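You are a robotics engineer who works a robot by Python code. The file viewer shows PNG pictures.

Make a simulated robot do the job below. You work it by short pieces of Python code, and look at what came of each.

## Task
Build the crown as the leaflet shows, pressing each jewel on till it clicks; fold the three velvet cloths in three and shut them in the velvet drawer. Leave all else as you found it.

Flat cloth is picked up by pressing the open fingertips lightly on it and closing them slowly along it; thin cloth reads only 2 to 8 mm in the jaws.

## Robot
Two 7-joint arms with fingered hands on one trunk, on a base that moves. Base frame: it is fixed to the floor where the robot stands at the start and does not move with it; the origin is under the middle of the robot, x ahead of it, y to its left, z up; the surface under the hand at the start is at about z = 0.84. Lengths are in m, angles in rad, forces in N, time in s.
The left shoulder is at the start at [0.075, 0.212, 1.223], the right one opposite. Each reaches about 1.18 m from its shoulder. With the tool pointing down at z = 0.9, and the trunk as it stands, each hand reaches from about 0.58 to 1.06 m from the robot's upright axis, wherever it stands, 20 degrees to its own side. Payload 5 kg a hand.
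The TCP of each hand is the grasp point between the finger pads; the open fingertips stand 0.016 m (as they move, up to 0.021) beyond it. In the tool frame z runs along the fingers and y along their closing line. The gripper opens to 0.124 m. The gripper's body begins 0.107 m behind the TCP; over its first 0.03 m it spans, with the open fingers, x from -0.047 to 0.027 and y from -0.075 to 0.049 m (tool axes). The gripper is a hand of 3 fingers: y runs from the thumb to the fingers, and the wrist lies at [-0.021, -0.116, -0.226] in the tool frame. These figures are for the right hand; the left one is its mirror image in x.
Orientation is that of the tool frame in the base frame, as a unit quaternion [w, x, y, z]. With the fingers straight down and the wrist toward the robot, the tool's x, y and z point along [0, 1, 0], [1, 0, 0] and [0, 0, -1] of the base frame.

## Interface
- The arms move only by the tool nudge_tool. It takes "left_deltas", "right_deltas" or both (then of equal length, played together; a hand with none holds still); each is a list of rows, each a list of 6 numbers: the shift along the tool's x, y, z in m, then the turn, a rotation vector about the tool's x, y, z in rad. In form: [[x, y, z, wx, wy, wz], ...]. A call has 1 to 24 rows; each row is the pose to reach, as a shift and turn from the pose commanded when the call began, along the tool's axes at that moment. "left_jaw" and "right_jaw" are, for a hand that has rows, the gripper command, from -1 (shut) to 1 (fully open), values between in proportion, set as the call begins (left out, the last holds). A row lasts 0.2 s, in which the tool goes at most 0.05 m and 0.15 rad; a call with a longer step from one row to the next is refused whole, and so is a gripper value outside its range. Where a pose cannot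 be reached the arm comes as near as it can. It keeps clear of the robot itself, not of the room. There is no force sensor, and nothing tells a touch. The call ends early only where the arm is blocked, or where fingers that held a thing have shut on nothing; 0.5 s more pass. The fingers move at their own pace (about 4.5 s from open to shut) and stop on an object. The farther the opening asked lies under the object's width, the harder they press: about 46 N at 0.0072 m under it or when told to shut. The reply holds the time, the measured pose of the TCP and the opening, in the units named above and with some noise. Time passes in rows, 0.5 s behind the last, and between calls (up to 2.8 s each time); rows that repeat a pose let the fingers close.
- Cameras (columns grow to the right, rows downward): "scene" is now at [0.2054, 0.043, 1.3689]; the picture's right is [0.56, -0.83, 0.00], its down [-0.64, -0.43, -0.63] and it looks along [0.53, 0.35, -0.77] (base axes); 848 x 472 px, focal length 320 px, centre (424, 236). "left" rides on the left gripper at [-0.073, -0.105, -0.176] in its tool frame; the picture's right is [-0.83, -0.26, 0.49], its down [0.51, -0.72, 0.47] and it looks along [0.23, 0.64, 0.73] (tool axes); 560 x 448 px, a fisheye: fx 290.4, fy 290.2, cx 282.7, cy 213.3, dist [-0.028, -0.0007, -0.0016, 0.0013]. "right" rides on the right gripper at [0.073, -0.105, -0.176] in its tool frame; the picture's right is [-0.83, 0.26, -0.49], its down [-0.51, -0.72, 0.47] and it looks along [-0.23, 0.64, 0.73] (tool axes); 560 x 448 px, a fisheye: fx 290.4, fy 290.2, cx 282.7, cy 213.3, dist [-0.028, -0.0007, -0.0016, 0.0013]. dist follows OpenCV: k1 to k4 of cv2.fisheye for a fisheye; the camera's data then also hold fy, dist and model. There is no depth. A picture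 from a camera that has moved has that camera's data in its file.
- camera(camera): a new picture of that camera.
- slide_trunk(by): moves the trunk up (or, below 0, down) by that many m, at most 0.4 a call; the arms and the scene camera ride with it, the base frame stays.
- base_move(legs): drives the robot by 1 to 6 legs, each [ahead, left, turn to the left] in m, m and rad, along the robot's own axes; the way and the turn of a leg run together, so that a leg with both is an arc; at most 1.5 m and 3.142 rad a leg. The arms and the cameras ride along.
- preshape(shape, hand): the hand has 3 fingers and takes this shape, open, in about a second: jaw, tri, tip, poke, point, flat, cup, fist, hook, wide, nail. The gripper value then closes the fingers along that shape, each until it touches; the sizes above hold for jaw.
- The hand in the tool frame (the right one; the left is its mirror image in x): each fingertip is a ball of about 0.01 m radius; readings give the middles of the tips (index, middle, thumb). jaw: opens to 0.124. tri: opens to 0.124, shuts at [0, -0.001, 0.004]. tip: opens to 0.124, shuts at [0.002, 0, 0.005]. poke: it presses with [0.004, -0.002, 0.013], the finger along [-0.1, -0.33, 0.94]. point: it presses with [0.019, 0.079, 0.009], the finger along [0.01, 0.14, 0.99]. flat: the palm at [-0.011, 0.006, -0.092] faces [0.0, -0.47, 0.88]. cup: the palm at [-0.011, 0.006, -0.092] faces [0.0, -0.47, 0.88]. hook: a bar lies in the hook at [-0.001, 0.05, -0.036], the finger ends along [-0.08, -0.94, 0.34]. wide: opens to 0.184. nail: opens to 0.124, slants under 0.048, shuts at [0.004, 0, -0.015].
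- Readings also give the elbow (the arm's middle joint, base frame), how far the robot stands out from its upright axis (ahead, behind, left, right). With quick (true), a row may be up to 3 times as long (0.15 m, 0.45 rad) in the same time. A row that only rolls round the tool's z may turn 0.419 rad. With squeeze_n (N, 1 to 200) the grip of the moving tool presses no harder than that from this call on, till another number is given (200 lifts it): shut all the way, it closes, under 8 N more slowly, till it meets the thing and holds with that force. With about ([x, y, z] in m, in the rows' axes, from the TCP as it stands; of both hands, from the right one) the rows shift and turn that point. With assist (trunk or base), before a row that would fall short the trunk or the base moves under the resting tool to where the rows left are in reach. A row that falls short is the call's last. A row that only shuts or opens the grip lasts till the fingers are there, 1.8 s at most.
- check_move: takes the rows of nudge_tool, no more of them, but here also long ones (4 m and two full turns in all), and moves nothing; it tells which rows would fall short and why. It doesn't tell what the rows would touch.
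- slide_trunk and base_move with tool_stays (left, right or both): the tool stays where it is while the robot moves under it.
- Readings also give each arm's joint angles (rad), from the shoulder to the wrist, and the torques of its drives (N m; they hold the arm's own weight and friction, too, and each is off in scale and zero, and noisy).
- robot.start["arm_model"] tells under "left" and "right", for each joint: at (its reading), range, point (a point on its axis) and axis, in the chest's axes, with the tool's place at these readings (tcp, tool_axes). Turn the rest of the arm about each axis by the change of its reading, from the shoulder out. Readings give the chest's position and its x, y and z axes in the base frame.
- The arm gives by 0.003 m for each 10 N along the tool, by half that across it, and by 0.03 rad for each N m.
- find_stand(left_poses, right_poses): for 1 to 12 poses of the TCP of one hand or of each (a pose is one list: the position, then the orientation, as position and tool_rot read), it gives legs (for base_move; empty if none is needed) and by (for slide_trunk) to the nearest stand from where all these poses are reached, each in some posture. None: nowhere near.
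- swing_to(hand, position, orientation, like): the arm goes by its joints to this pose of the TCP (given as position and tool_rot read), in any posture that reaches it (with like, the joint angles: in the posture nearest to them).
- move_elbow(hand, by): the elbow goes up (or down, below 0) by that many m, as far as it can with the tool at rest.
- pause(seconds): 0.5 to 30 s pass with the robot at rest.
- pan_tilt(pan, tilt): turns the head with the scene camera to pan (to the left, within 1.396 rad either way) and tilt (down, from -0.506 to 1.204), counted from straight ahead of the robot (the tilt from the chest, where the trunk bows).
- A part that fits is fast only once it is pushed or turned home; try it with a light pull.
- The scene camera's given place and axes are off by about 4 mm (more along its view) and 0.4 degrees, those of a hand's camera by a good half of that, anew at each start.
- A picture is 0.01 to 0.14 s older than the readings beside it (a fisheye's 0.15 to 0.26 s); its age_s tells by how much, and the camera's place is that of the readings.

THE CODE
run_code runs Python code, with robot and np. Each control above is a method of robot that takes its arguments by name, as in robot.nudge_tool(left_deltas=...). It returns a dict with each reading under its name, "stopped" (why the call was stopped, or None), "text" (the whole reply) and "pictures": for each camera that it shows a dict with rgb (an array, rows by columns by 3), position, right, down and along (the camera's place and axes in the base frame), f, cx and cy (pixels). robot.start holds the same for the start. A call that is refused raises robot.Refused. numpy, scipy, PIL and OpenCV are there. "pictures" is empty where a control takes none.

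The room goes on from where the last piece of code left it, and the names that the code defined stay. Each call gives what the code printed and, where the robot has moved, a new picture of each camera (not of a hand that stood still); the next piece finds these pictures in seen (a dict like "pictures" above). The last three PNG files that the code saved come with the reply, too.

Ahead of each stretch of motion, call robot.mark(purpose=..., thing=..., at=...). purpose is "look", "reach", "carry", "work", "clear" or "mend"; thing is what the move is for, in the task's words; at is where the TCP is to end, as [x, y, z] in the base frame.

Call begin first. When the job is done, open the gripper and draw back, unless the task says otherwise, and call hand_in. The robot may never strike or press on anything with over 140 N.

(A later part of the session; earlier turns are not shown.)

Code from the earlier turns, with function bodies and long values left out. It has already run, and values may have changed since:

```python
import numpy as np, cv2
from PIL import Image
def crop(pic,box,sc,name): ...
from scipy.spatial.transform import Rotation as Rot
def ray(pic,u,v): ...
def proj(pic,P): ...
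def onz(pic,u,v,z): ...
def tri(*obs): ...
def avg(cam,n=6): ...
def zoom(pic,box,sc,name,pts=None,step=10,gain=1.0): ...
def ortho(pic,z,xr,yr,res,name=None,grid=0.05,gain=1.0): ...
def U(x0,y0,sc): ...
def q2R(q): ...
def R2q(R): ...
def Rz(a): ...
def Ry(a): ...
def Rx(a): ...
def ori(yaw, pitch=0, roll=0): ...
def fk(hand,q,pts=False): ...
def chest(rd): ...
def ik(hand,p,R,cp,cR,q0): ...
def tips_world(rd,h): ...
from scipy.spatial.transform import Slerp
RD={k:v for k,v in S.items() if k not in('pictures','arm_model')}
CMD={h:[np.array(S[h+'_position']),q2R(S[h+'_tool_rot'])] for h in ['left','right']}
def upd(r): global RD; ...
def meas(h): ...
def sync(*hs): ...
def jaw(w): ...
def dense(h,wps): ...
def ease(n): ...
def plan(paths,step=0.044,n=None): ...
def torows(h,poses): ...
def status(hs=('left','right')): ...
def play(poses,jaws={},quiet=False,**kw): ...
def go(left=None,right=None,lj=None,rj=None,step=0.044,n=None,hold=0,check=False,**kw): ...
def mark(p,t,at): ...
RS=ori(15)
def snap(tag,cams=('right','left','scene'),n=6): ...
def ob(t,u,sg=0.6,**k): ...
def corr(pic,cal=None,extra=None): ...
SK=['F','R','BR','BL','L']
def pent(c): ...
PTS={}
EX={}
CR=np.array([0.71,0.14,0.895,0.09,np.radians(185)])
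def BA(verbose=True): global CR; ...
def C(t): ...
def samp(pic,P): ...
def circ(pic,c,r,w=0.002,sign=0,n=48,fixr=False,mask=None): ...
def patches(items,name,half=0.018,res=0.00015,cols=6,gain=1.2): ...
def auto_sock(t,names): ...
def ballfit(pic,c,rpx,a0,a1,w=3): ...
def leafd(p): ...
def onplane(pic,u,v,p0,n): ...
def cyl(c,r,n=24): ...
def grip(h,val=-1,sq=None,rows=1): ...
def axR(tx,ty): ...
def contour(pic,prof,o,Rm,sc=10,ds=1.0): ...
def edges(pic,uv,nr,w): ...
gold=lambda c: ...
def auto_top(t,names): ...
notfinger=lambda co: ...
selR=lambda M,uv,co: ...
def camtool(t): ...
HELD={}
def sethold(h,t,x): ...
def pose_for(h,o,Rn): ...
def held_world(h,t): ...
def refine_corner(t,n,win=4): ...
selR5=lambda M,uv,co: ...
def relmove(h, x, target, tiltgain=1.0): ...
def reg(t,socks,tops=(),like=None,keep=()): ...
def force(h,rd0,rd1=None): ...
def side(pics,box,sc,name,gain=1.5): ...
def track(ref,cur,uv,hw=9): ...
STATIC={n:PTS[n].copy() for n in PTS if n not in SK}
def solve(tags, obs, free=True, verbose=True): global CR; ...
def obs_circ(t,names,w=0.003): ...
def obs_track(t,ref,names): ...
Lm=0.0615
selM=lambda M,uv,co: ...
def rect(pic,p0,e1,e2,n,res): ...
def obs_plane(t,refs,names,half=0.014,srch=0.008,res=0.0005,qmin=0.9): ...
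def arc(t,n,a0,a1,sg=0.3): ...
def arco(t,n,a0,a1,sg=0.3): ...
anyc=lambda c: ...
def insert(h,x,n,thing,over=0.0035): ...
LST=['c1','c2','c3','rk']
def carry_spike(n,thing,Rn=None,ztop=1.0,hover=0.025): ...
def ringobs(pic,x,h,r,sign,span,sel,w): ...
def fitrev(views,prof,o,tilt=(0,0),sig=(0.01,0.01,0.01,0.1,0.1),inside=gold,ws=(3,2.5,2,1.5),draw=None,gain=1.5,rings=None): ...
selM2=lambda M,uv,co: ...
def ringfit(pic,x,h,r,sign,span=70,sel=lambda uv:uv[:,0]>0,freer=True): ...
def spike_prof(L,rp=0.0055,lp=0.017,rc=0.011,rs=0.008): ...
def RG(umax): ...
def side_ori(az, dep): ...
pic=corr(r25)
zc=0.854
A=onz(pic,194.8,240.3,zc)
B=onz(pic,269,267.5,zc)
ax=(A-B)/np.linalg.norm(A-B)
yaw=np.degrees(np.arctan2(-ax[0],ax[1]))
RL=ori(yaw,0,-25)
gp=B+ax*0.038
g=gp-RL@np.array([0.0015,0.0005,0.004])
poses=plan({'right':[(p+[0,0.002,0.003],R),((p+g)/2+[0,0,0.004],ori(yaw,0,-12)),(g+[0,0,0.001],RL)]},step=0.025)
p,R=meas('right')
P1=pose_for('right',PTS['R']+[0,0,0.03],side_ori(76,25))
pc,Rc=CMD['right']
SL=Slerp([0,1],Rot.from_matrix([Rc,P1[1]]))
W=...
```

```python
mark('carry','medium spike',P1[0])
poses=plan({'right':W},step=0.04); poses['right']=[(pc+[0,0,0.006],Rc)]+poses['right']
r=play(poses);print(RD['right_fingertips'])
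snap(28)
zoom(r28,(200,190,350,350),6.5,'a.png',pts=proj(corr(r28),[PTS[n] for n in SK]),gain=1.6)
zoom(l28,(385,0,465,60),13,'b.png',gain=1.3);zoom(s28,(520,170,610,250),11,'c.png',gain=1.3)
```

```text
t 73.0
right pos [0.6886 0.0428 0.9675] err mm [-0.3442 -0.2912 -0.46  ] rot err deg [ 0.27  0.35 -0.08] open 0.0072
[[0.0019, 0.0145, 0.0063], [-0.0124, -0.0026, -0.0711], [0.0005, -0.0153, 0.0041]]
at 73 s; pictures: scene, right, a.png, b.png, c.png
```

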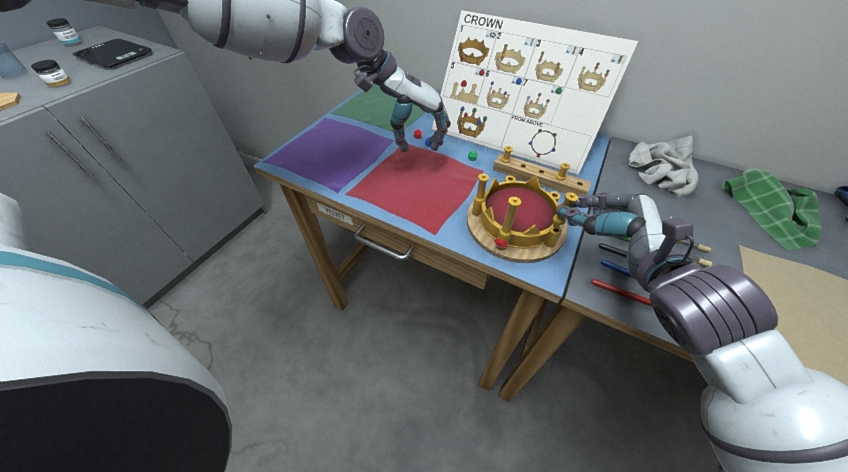

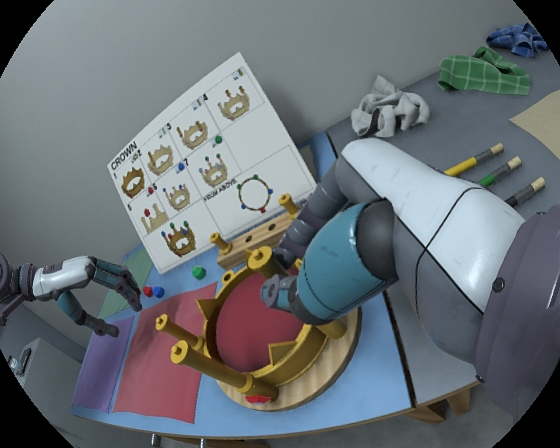

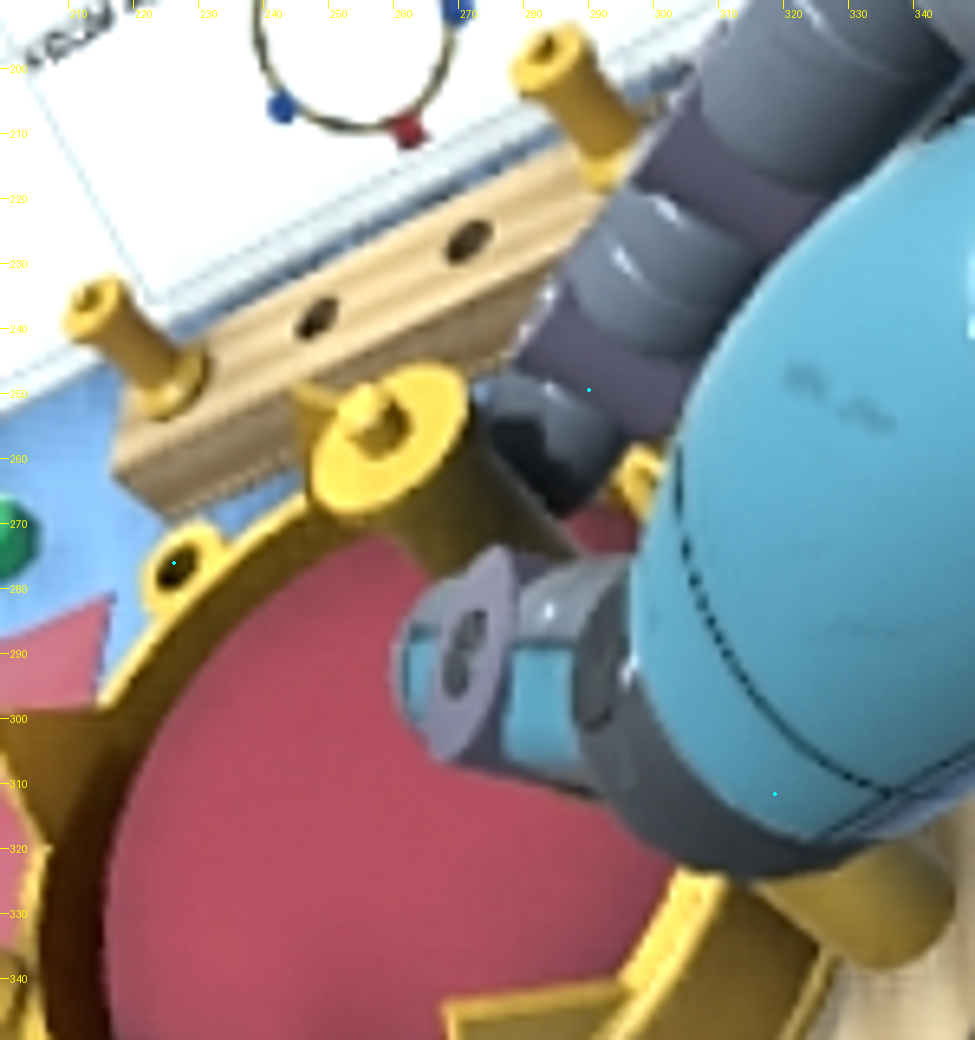

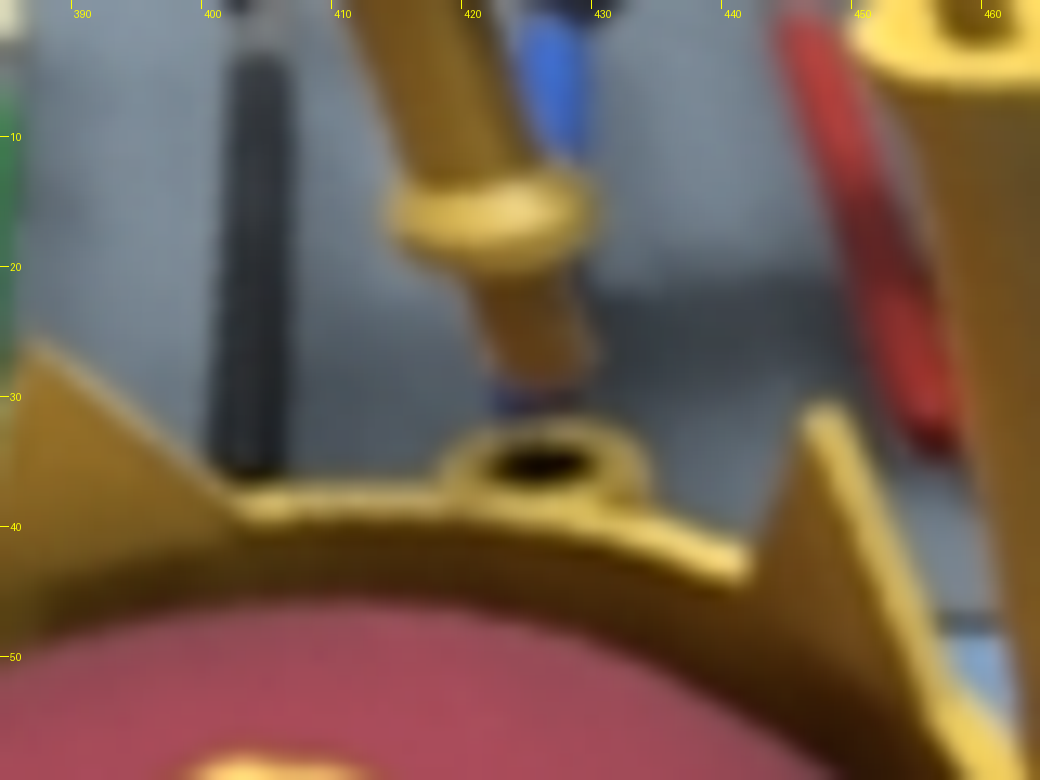

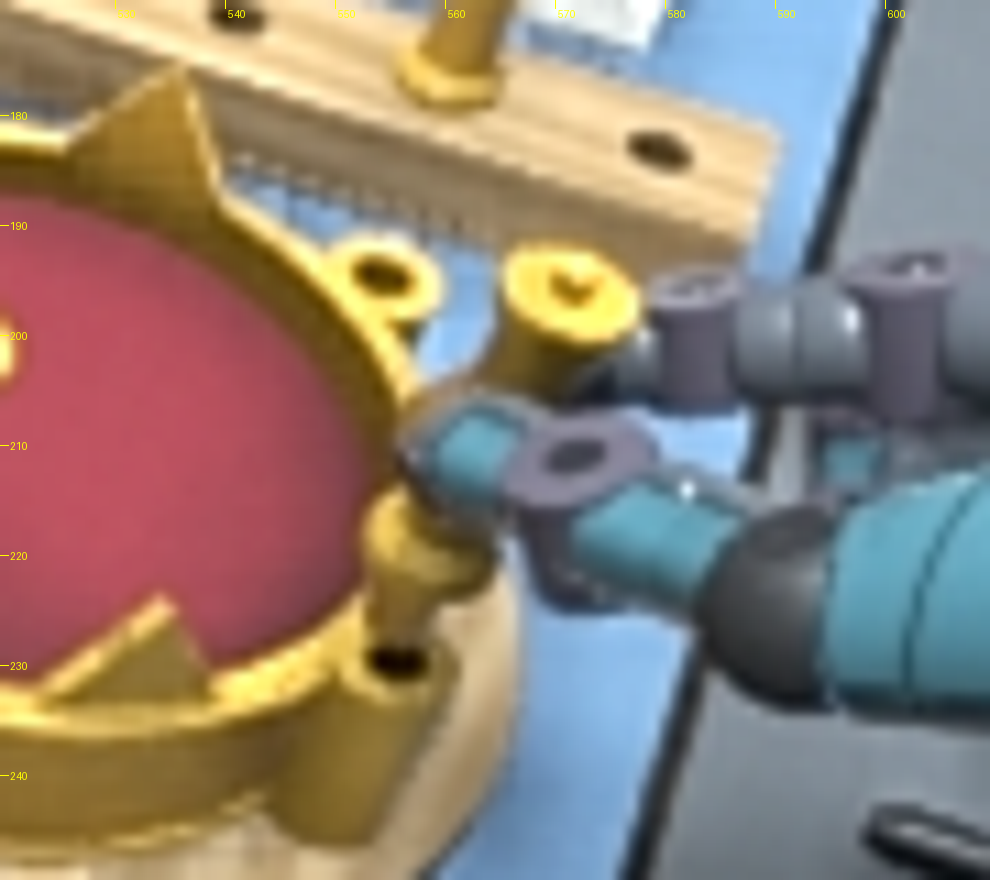

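```python
EX['l28']=EX['l27'].copy();EX['s28']=EX['s27'].copy();EX['r28']=np.zeros(6)
wt=lambda o,s:[(t,n,uv,s) for t,n,uv,_ in o]
solve(['l28','s28','r28'],obs_circ('l28',['BL','BR'])+wt(obs_circ('l28',['R']),.15)+obs_track('l28','l1',LST)+obs_circ('s28',['BL','BR','h5','h3'])+wt(obs_circ('s28',['R']),.15)+obs_circ('r28',['BL','h2','h3','t1','t4'])+obs_plane('r28',['r5'],['c1','c2']))
o,tl=held_world('right','r28');print('pred',o-PTS['R'],np.degrees(tl))
def fit3(tag,o,tl):
    views=[(C('r'+tag),lambda M,uv,co:(uv[:,1]<275)&(uv[:,0]<289)&~((uv[:,0]<252)&(uv[:,1]<268))),(C('l'+tag),lambda M,uv,co:(uv[:,1]>2)&(uv[:,1]<31)),(C('s'+tag),lambda M,uv,co:(M[:,2]>0.048)|(M[:,2]<0.005)&(M[:,2]>-0.014))]
    return fitrev(views,spike_prof(Lm),o,tilt=tl,sig=(.004,.004,.003,.1,.1),ws=(3,2.5,2,1.5,1.5),inside=gold,draw='b.png',rings=[(0,Lm,0.0105,-1,80,lambda uv:uv[:,0]>0),(2,Lm,0.0105,-1,80,lambda uv:uv[:,0]>0)])
x=fit3('28',o,(0,0.07))
tip=x[:3]+axR(*x[3:])@[0,0,-0.017];print('origin',x[:3]-PTS['R'],'tip',tip-PTS['R'])
```

```text
skip r28 h3 0.0067 0.33 45
skip r28 t1 0.0105 0.44 21
skip r28 t4 0.0105 0.46 36
r28 tracked ['c2']
crown moved [-0.38 -0.05  0.04] ex {'l28': [-0.0, -1.9, -1.1, 1.7, 0.6, 5.3], 's28': [0.6, 0.2, -0.1, -0.2, 0.1, 0.3], 'r28': [-0.5, -0.5, 1.3, 0.5, -0.3, -0.2]}
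res [('s28', 'h5', [-0.2, 0.4]), ('s28', 'h3', [0.0, 0.5]), ('r28', 'c2', [-0.1, 0.7])]
pred [-0.0006 -0.0005  0.031 ] [0.2931 0.3371]
fit o [0.6872 0.0539 0.929 ] tilt deg [2.01 4.31] sd mm/deg [0.16 0.31 0.24 0.35 0.25] n [59, 50, 38] med 0.32
origin [-0.0035  0.003   0.0315] tip [-0.0047  0.0036  0.0145]
at 73 s; pictures: b.png
```

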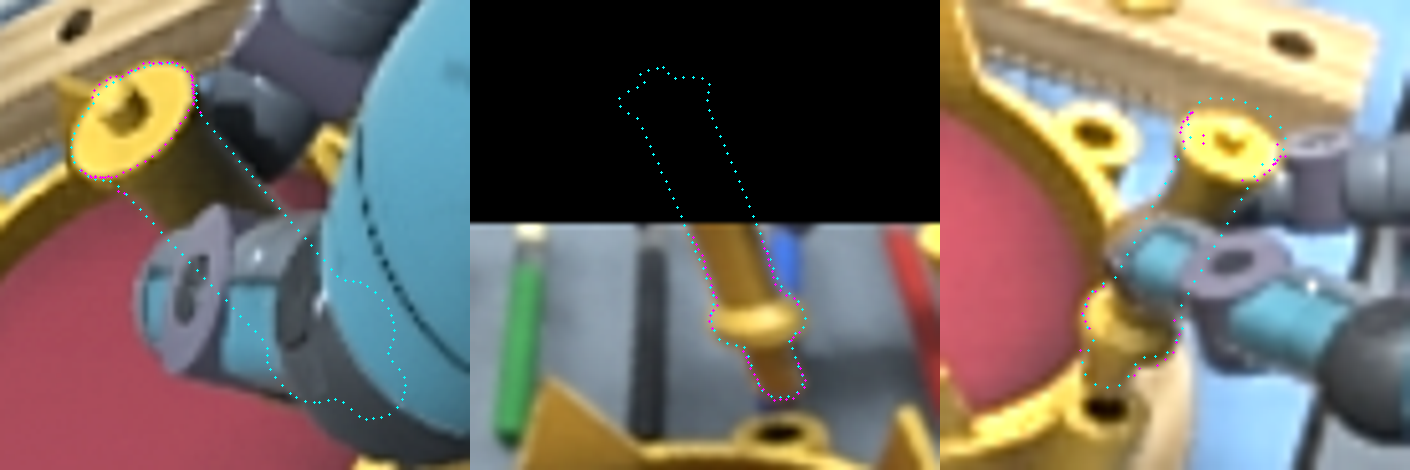

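```python
def fit2(tag,x0,name='b.png'):
    views=[(C('l'+tag),lambda M,uv,co:(uv[:,1]>2)&(uv[:,1]<33)),(C('s'+tag),lambda M,uv,co:(M[:,2]>0.048)|(M[:,2]<0.005)&(M[:,2]>-0.014))]
    return fitrev(views,spike_prof(Lm),x0[:3],tilt=x0[3:],sig=(.004,.004,.003,.1,.1),ws=(2.5,2.5,2,1.5,1.5),inside=lambda c:(c[:,2]<0.7*c[:,0])&(c[:,1]>0.55*c[:,0]),draw=name,gain=1.1,rings=[(1,Lm,0.0105,-1,80,lambda uv:uv[:,0]>0)])
x2=fit2('28',x+[0,-0.001,-0.001,0,0])
tip=x2[:3]+axR(*x2[3:])@[0,0,-0.017];print('origin',x2[:3]-PTS['R'],'tip',tip-PTS['R'])
```

```text
fit o [0.6875 0.0531 0.9267] tilt deg [1.21 0.86] sd mm/deg [0.18 0.3  0.35 0.33 0.44] n [51, 69] med 0.28
origin [-0.0032  0.0021  0.0292] tip [-0.0034  0.0025  0.0122]
at 73 s; pictures: b.png
```

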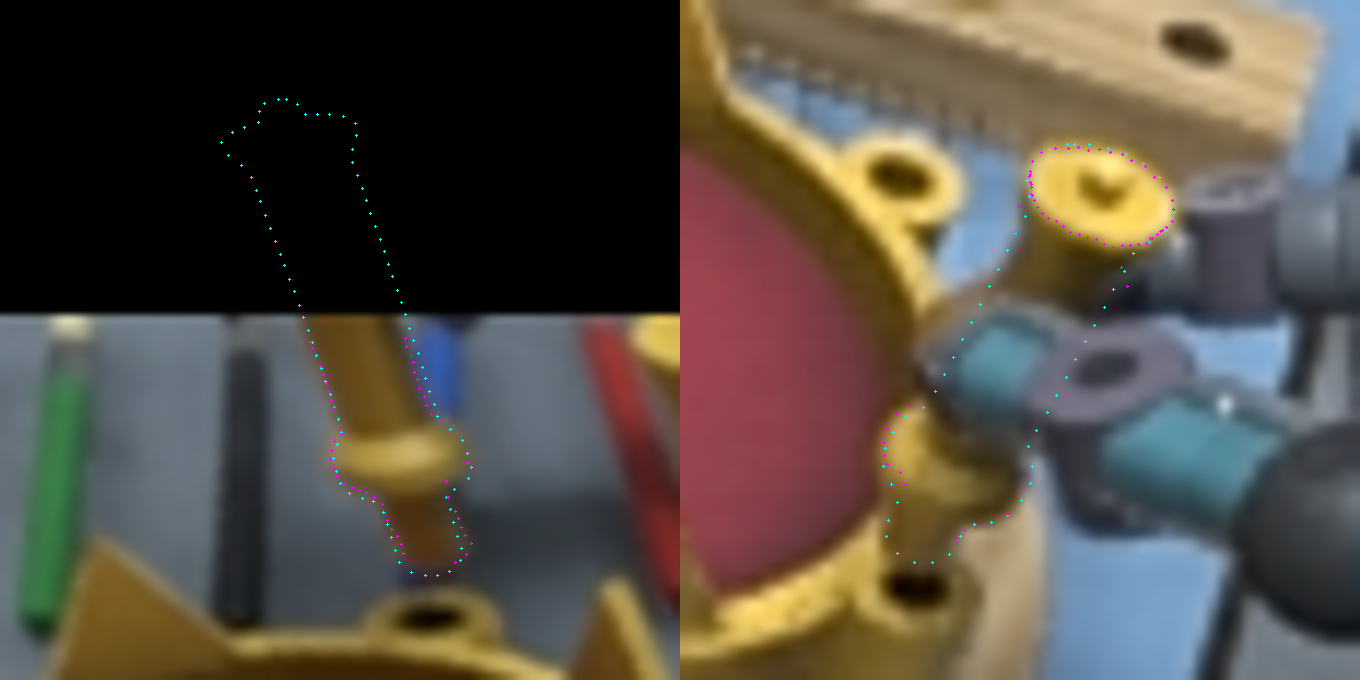

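```python
xm=np.r_[PTS['R']+[-0.0034,0.0025,0.0302],np.radians([1.6,3.5])]
P2=relmove('right',xm,PTS['R']+[0,0,0.0205])
r=go(right=[P2],n=2)
snap(29)
EX['l29']=EX['l28'].copy();EX['s29']=EX['s28'].copy();EX['r29']=EX['r28'].copy()
solve(['l29','s29','r29'],obs_circ('l29',['BL','BR'])+obs_track('l29','l1',LST)+obs_circ('s29',['BL','BR','h5','h3'])+obs_circ('r29',['BL','h2','h3'])+obs_plane('r29',['r5'],['c1','c2']),free=False)
x=fit3('29',PTS['R']+[0,0,0.0205],(0,0));tip=x[:3]+axR(*x[3:])@[0,0,-0.017];print('origin',x[:3]-PTS['R'],'tip',tip-PTS['R'])
x2=fit2('29',x,'a.png');tip=x2[:3]+axR(*x2[3:])@[0,0,-0.017];print('origin',x2[:3]-PTS['R'],'tip',tip-PTS['R'])
Image.fromarray(np.hstack([np.array(Image.fromarray(np.clip(p['rgb'][b[1]:b[3],b[0]:b[2]]*1.5,0,255).astype(np.uint8)).resize((700,700),Image.BICUBIC)) for p,b in ((l29,(405,5,445,45)),(s29,(540,210,570,240)))])).save('c.png')
```

```text
t 73.9
right pos [0.6896 0.0418 0.9582] err mm [-0.302   0.0924 -0.3503] rot err deg [ 0.03  0.12 -0.11] open 0.0076
skip r29 h2 0.0047 0.22 22
skip r29 h3 0.0063 0.16 22
r29 tracked ['c2']
crown moved [ 0.  0. -0.] ex {'l29': [-0.1, -2.4, -1.2, 2.3, 0.5, 5.2], 's29': [0.7, 0.2, -0.1, -0.0, 0.6, -0.1], 'r29': [-1.9, 0.1, 0.3, 0.0, 3.4, 2.3]}
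res [('s29', 'h3', [-0.0, 0.4])]
fit o [0.6903 0.0511 0.9175] tilt deg [-0.76 -0.29] sd mm/deg [0.18 0.31 0.23 0.32 0.28] n [62, 48, 57] med 0.34
origin [-0.0004  0.0002  0.02  ] tip [-0.0003 -0.0001  0.003 ]
fit o [0.6906 0.0514 0.9158] tilt deg [ 0.14 -1.22] sd mm/deg [0.19 0.3  0.34 0.33 0.41] n [53, 66] med 0.29
origin [-0.      0.0005  0.0184] tip [0.0003 0.0005 0.0014]
at 74 s; pictures: scene, right, b.png, a.png, c.png
```

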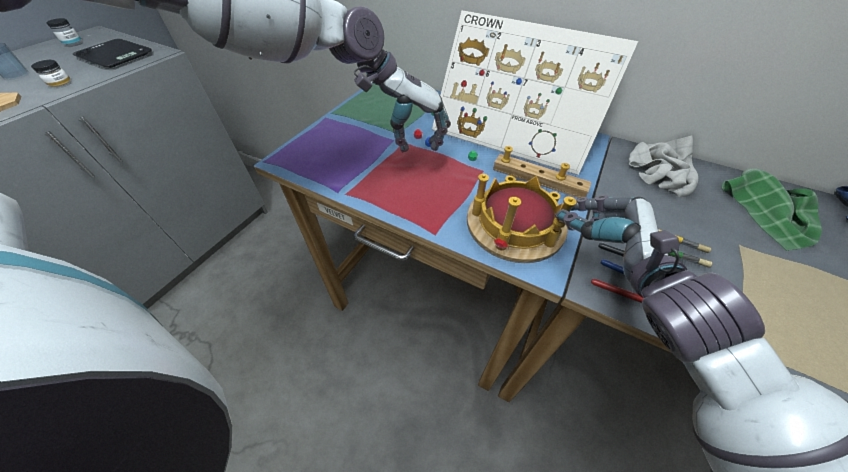

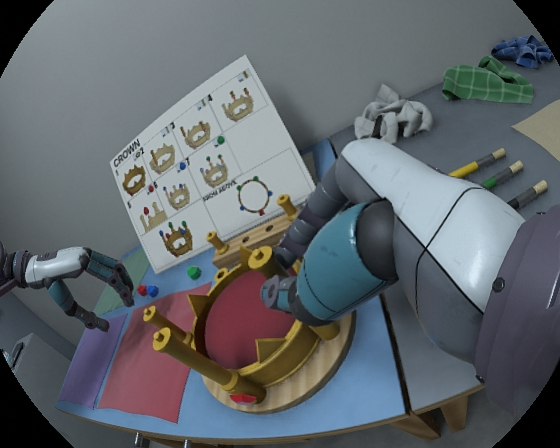

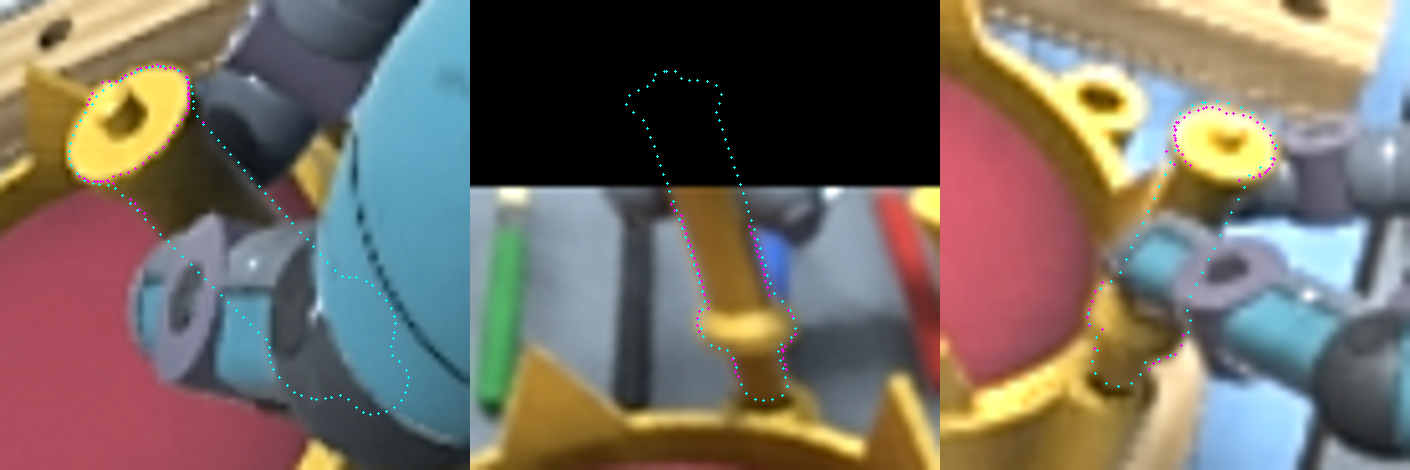

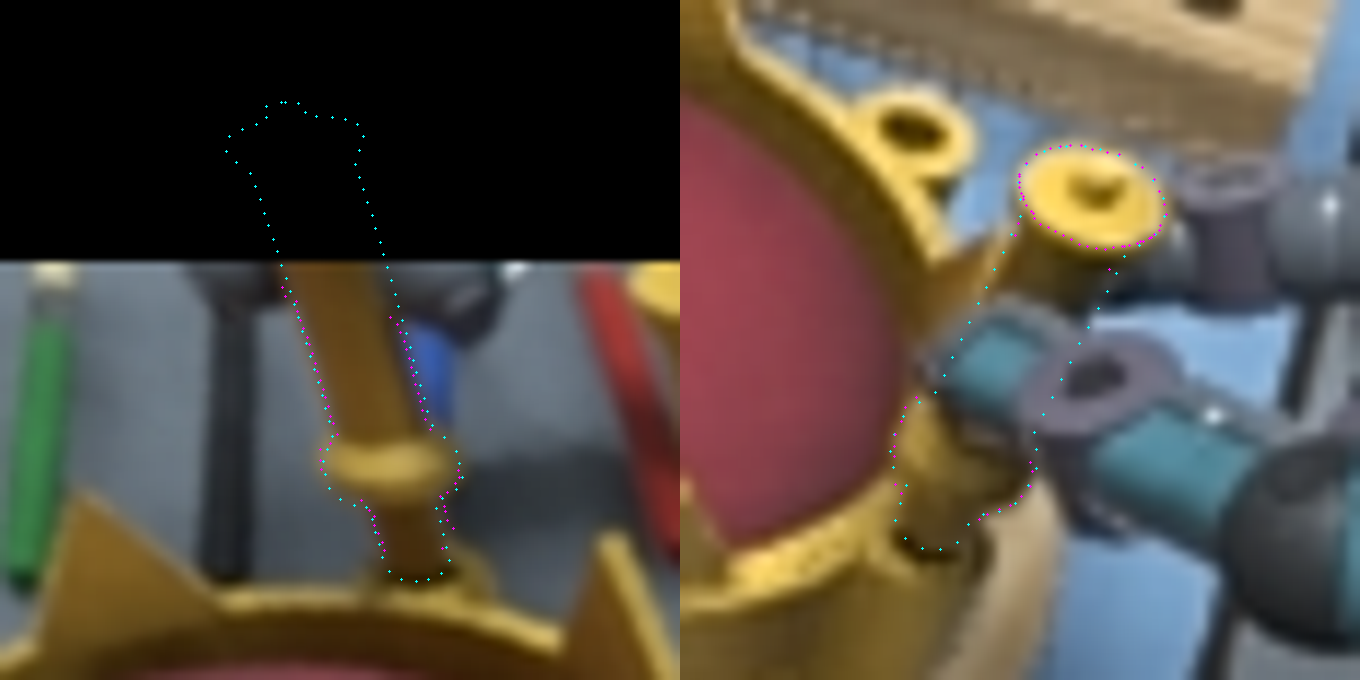

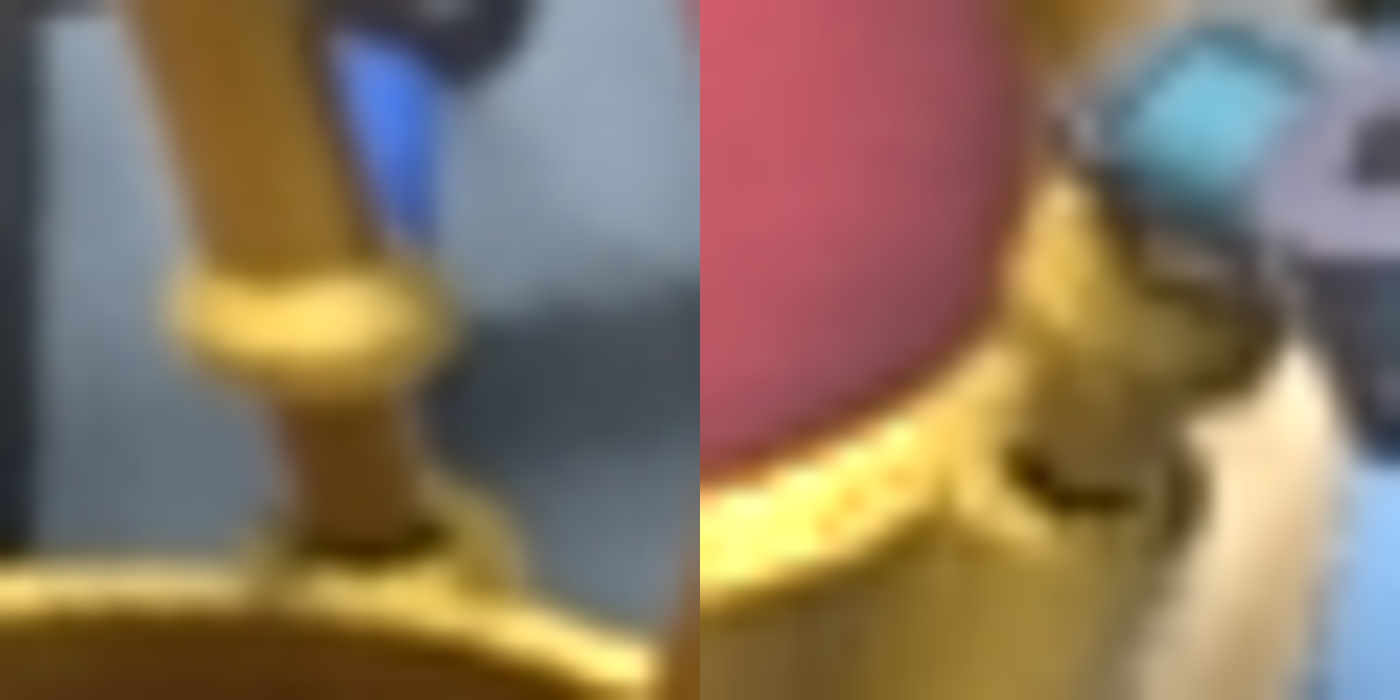

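```python
p,R=CMD['right'];rd0=RD
mark('work','medium spike',p-[0,0,0.022])
r=play({'right':[(p-[0,0,d],R) for d in (0.003,0.007,0.012,0.018,0.022)]});force('right',rd0)
snap(30,('left','scene'))
side([l29,l30],(390,0,460,60),10,'a.png',1.4);side([s29,s30],(530,190,600,250),10,'b.png',1.3)
```

```text
t 75.4
right pos [0.6895 0.0414 0.9383] err mm [-0.402  -0.3076  1.7497] rot err deg [ 0.17  0.03 -0.15] open 0.0072
push force on the world ~ [-2.3 -0.7 -5. ] dtau [-3.38  0.89 -3.26 -1.19  0.17 -1.23 -0.23]
at 75 s; pictures: scene, right, a.png, b.png
```

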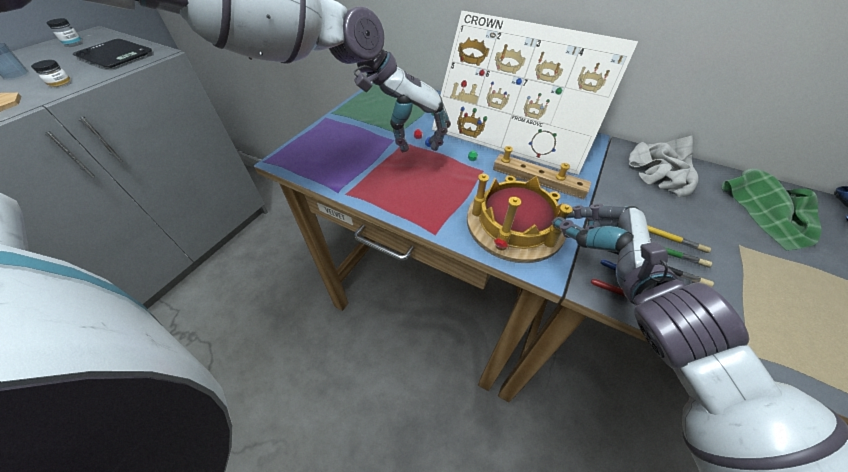

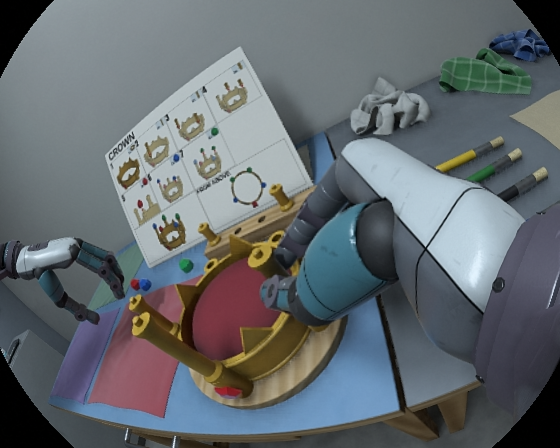

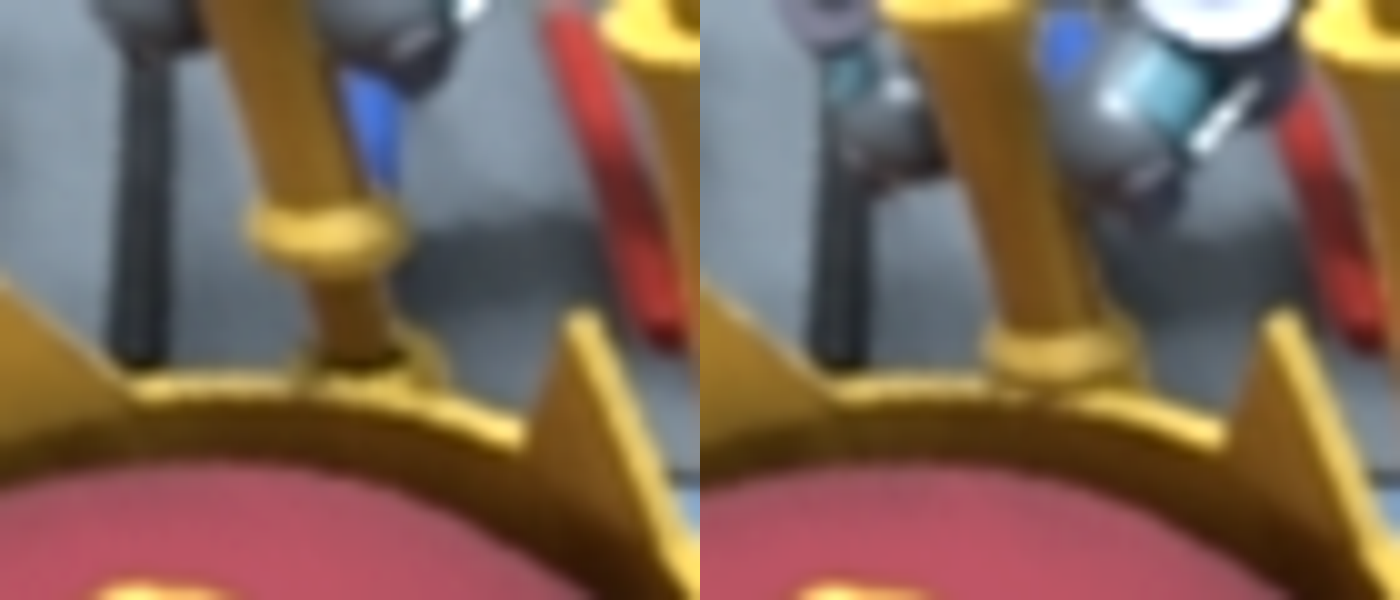

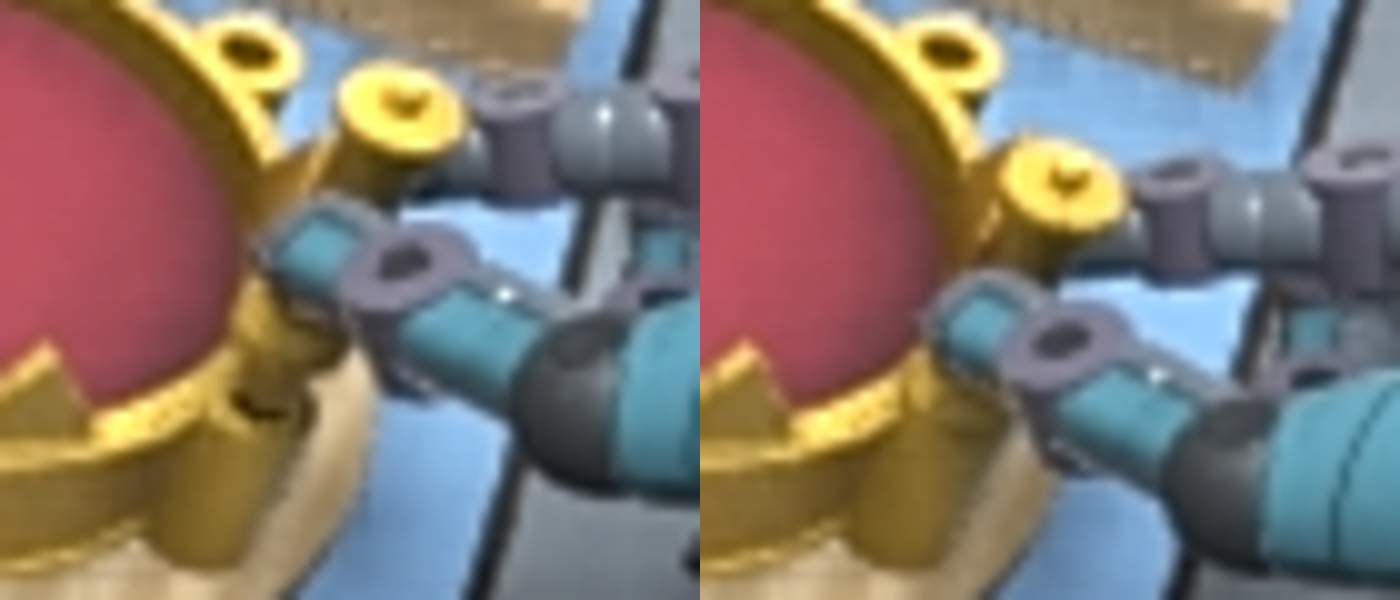

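```python
p,R=CMD['right']
mark('clear','medium spike',p-R[:,2]*0.04)
r=play({'right':[(p,R),(p+[0,0,0.002]-R[:,2]*0.01,R),(p+[0,0,0.004]-R[:,2]*0.03,R)]},{'right':jaw(0.036)});print(RD['right_fingertips'])
```

```text
t 77.5
right pos [0.6821 0.0149 0.9541] err mm [-0.4445 -0.7824  0.5669] rot err deg [ 0.03  0.12 -0.11] open 0.0353
[[0.0006, 0.0285, 0.0056], [-0.012, -0.0051, -0.0572], [0.0002, -0.0287, 0.0029]]
at 77 s; pictures: scene, right
```

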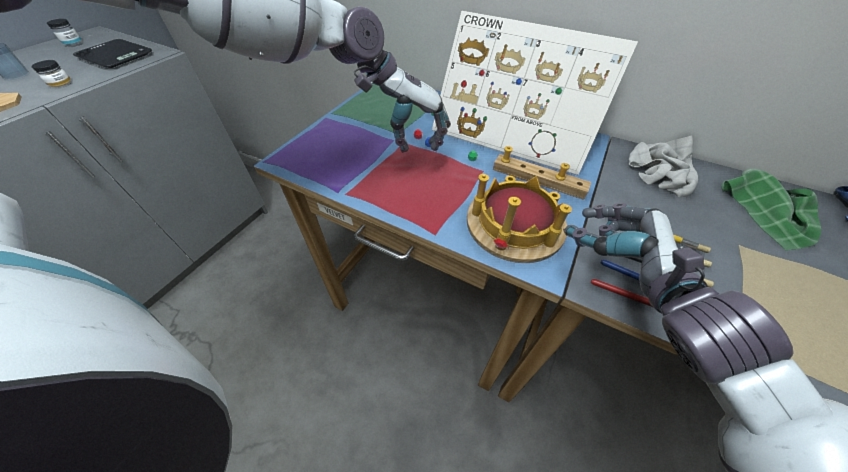

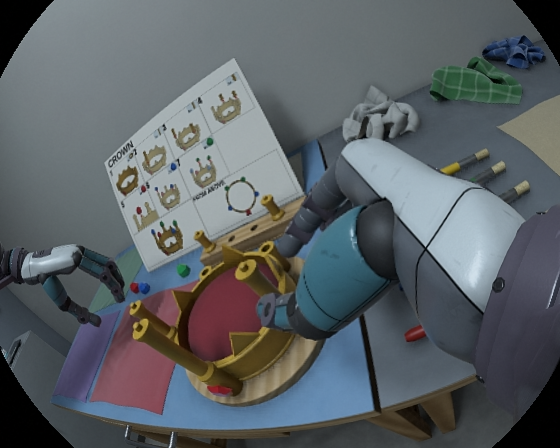

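```python
p,R=CMD['right']; SL=Slerp([0,1],Rot.from_matrix([R,RS]))
OFF=np.array([0.001,0.0,0]); TOLD=np.array([0.0003,0.0005,0.001])
g=STATIC['t4']-RS@OFF+[0,0,-0.0115]+TOLD
mark('reach','short spike',g)
r=go(right=[([0.70,-0.005,0.99],SL(0.2).as_matrix()),([0.80,0.04,1.0],SL(0.75).as_matrix()),([g[0]-0.006,g[1]-0.004,0.95],RS),([g[0],g[1],0.92],RS),(g,RS)])
snap(31,('right','left'))
T=tips_world(RD,'right')
zoom(r31,(200,200,340,340),7,'a.png',pts=proj(corr(r31),np.r_[T,cyl(STATIC['t4'],0.0105)]),gain=1.6)
zoom(l31,(240,0,360,110),8,'b.png',pts=proj(corr(l31,None,EX['l28']),T),gain=1.3)
```

```text
t 80.6
right pos [0.8918 0.0984 0.8929] err mm [0.2569 0.4599 0.2413] rot err deg [ 0.32  0.04 -0.05] open 0.0353
at 81 s; pictures: scene, right, a.png, b.png
```

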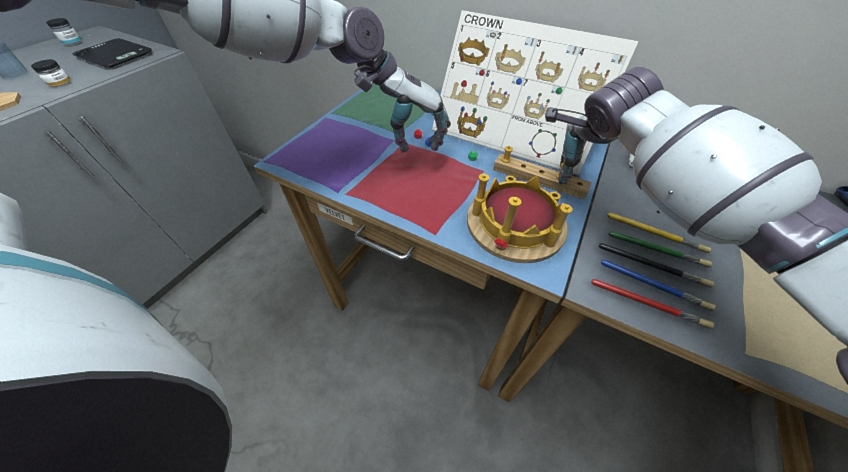

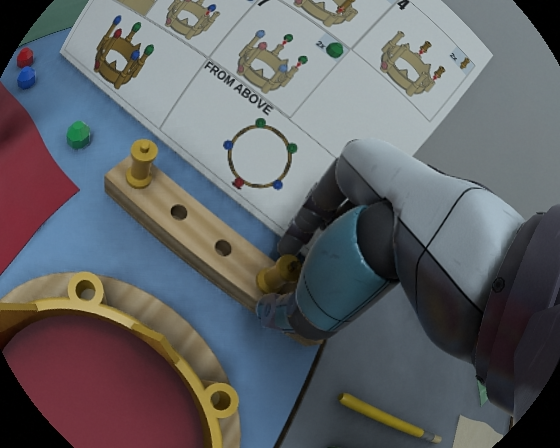

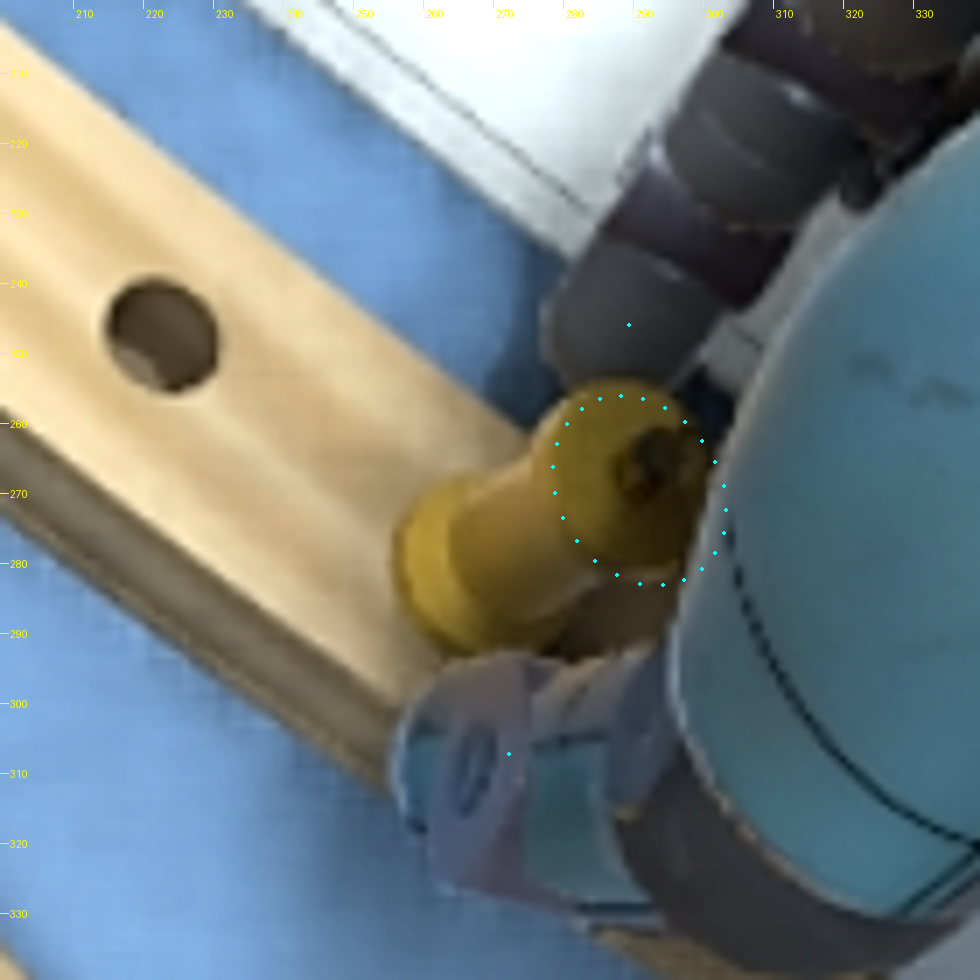

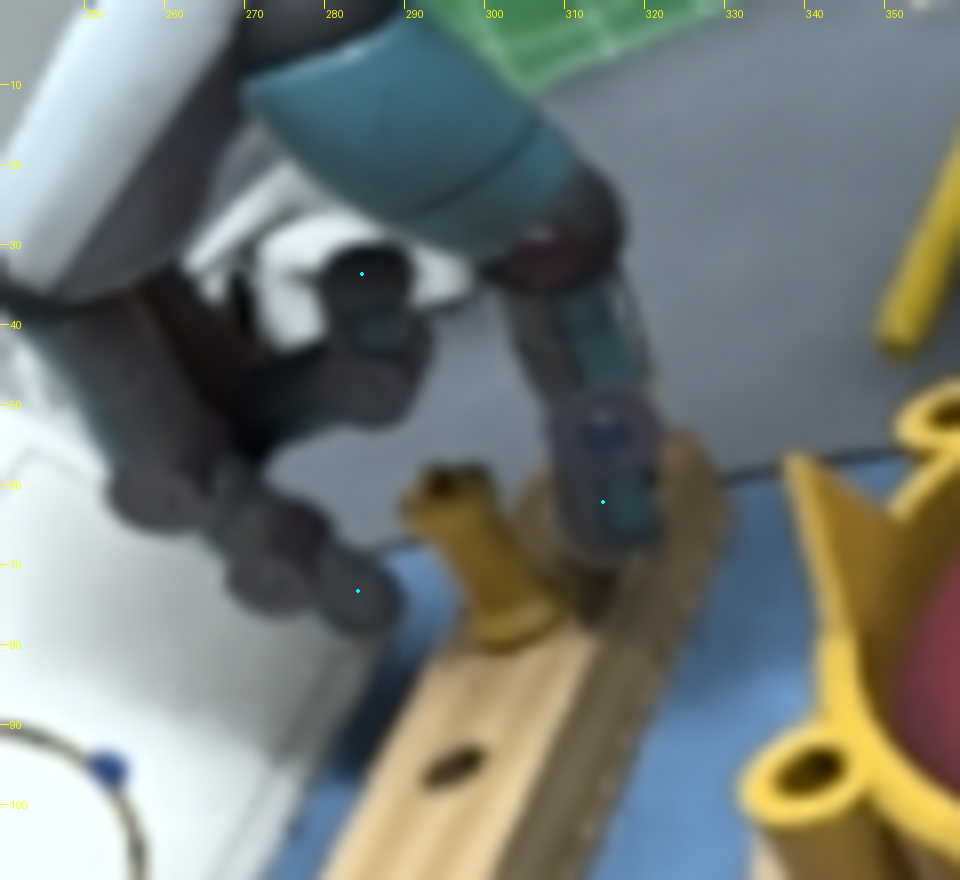

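```python
Ls=0.037
EX['r31']=np.zeros(6);EX['l31']=EX['l28'].copy()
solve(['r31','l31'],obs_circ('r31',['BL','BR','h2','h3','t1'])+obs_circ('l31',['BL','BR'])+obs_track('l31','l1',LST))
c=circ(C('r31'),STATIC['t4'],0.0105,fixr=True,mask=lambda a:(a<190)|(a>330))[0];p,R=camtool('r31');rel=R.T@(c-p);print(c-STATIC['t4'],rel)
d=R@np.r_[rel[:2]-OFF[:2],0];pc,Rc=CMD['right']
r=play({'right':[(pc+d,Rc)]*6},{'right':-1},squeeze_n=12);print(RD['right_fingertips'])
snap(32,('right','left'))
EX['r32']=EX['r31'].copy();EX['l32']=EX['l31'].copy()
solve(['r32','l32'],obs_circ('r32',['BL','BR','h2','h3','t1'])+obs_circ('l32',['BL','BR'])+obs_track('l32','l1',LST),free=False)
selS=lambda M,uv,co:(uv[:,1]<272)&(uv[:,0]<299)
x=fitrev([(C('r32'),selS),(C('l32'),None)],spike_prof(Ls)[3:],STATIC['h4']+[0,0,0.0005],tilt=(0,0),sig=(.001,.001,.001,.05,.05),draw='b.png',rings=RG(264))
sethold('right','r32',x)
```

```text
crown moved [-0.27  0.32 -0.35] ex {'r31': [-0.2, -1.1, -0.4, -1.7, 4.4, -1.9], 'l31': [-0.1, -2.6, -0.9, 2.5, 0.2, 4.8]}
res [('r31', 'h3', [-0.2, 0.4])]
[-0.0008  0.0004  0.    ] [ 0.0022 -0.     -0.0111]
t 82.3
right pos [0.8916 0.099  0.8925] err mm [ 0.4149 -0.1024 -0.1651] rot err deg [ 0.32  0.04 -0.05] open 0.0103
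[[0.0024, 0.0116, 0.0057], [-0.0117, -0.0037, -0.0625], [0.0004, -0.0189, 0.003]]
crown moved [0. 0. 0.] ex {'r32': [0.0, -0.3, -1.0, -1.0, 5.7, -2.3], 'l32': [-0.1, -2.4, -1.2, 2.5, 0.1, 4.9]}
res []
fit o [0.8892 0.0985 0.8672] tilt deg [ 1.41 -0.05] sd mm/deg [0.24 0.17 0.22 0.39 0.54] n [49, 79] med 0.26
held (array([ 0.0004, -0.0011,  0.0237]), array([-0.0175, -0.0121, -0.9998]))
at 82 s; pictures: scene, right, b.png
```

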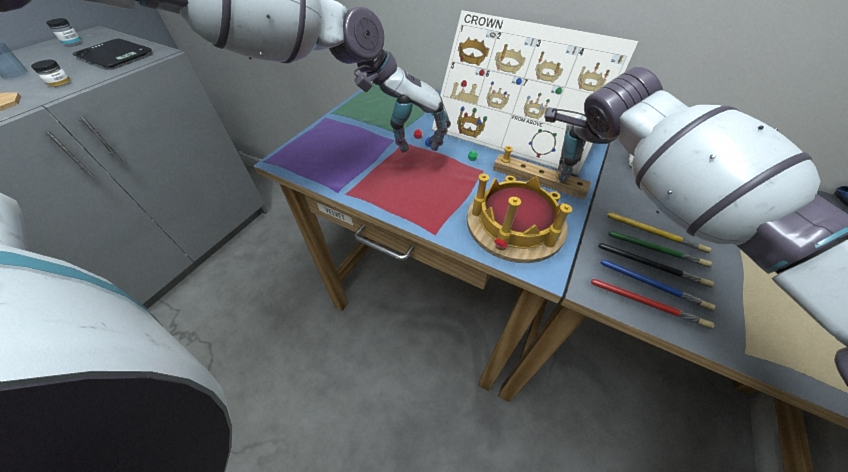

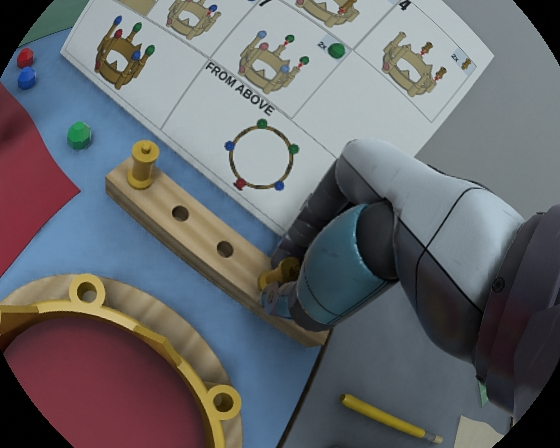

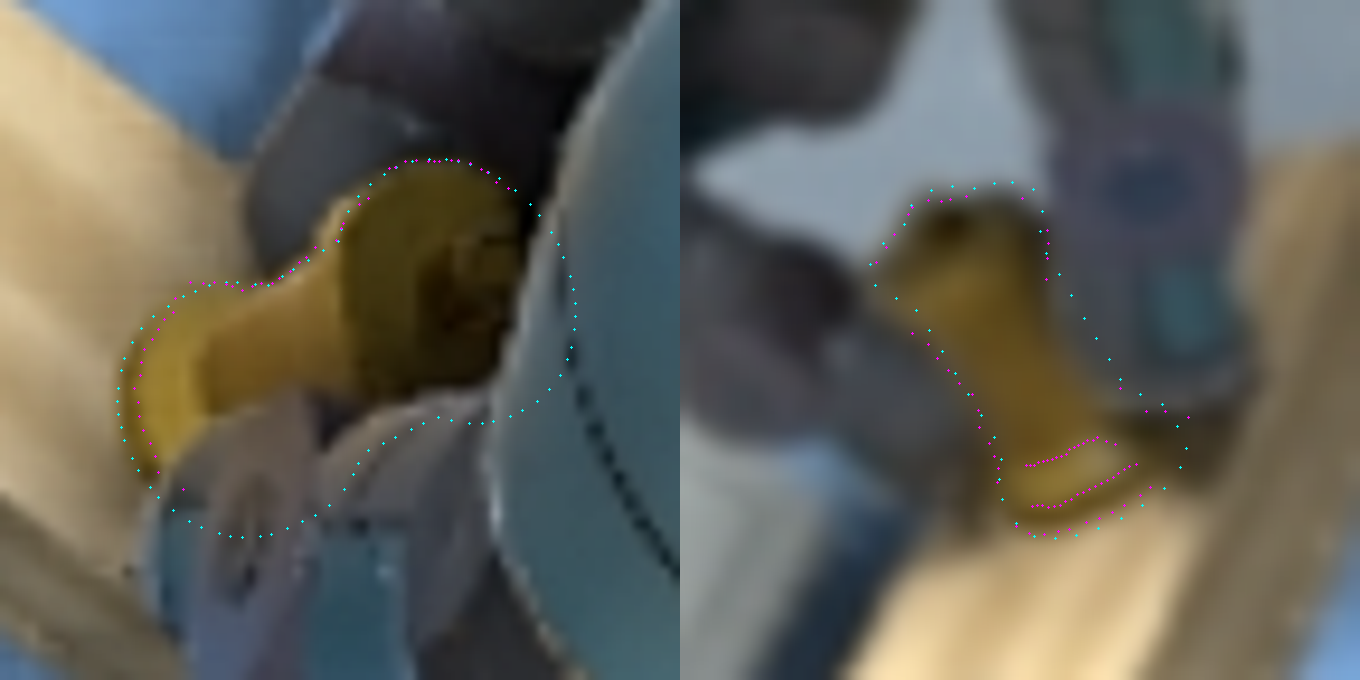

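```python
def carry_short(n):
    P1=pose_for('right',PTS[n]+[0,0,0.024],RS); mark('carry','short spike',P1[0]); p,R=CMD['right']; d=P1[0]-p; d[2]=0
    z=lambda q,zz:np.r_[q[:2],zz]
    poses=plan({'right':[p+[0,0,0.024],(z(p+0.15*d,0.942),R),(z(p+0.6*d,0.962),P1[1]),(z(p+0.95*d,0.955),P1[1]),P1]},step=0.026)
    poses['right']=[(p+[0,0,0.006],R)]+poses['right']
    return play(poses)
r=carry_short('BR')
snap(33)
EX['r33']=np.zeros(6);EX['l33']=EX['l32'].copy();EX['s33']=EX['s29'].copy()
zoom(r33,(220,230,320,325),8,'a.png',pts=proj(C('r33'),cyl(PTS['BR'],0.0063)),gain=1.7)
zoom(l33,(310,0,390,70),11,'c.png',pts=proj(C('l33'),cyl(PTS['BR'],0.0063)),gain=1.4)
```

```text
t 84.5
right pos [0.7862 0.0863 0.9451] err mm [-0.4752 -0.1449 -0.0334] rot err deg [ 0.28 -0.04 -0.05] open 0.0103
at 85 s; pictures: scene, right, a.png, c.png
```

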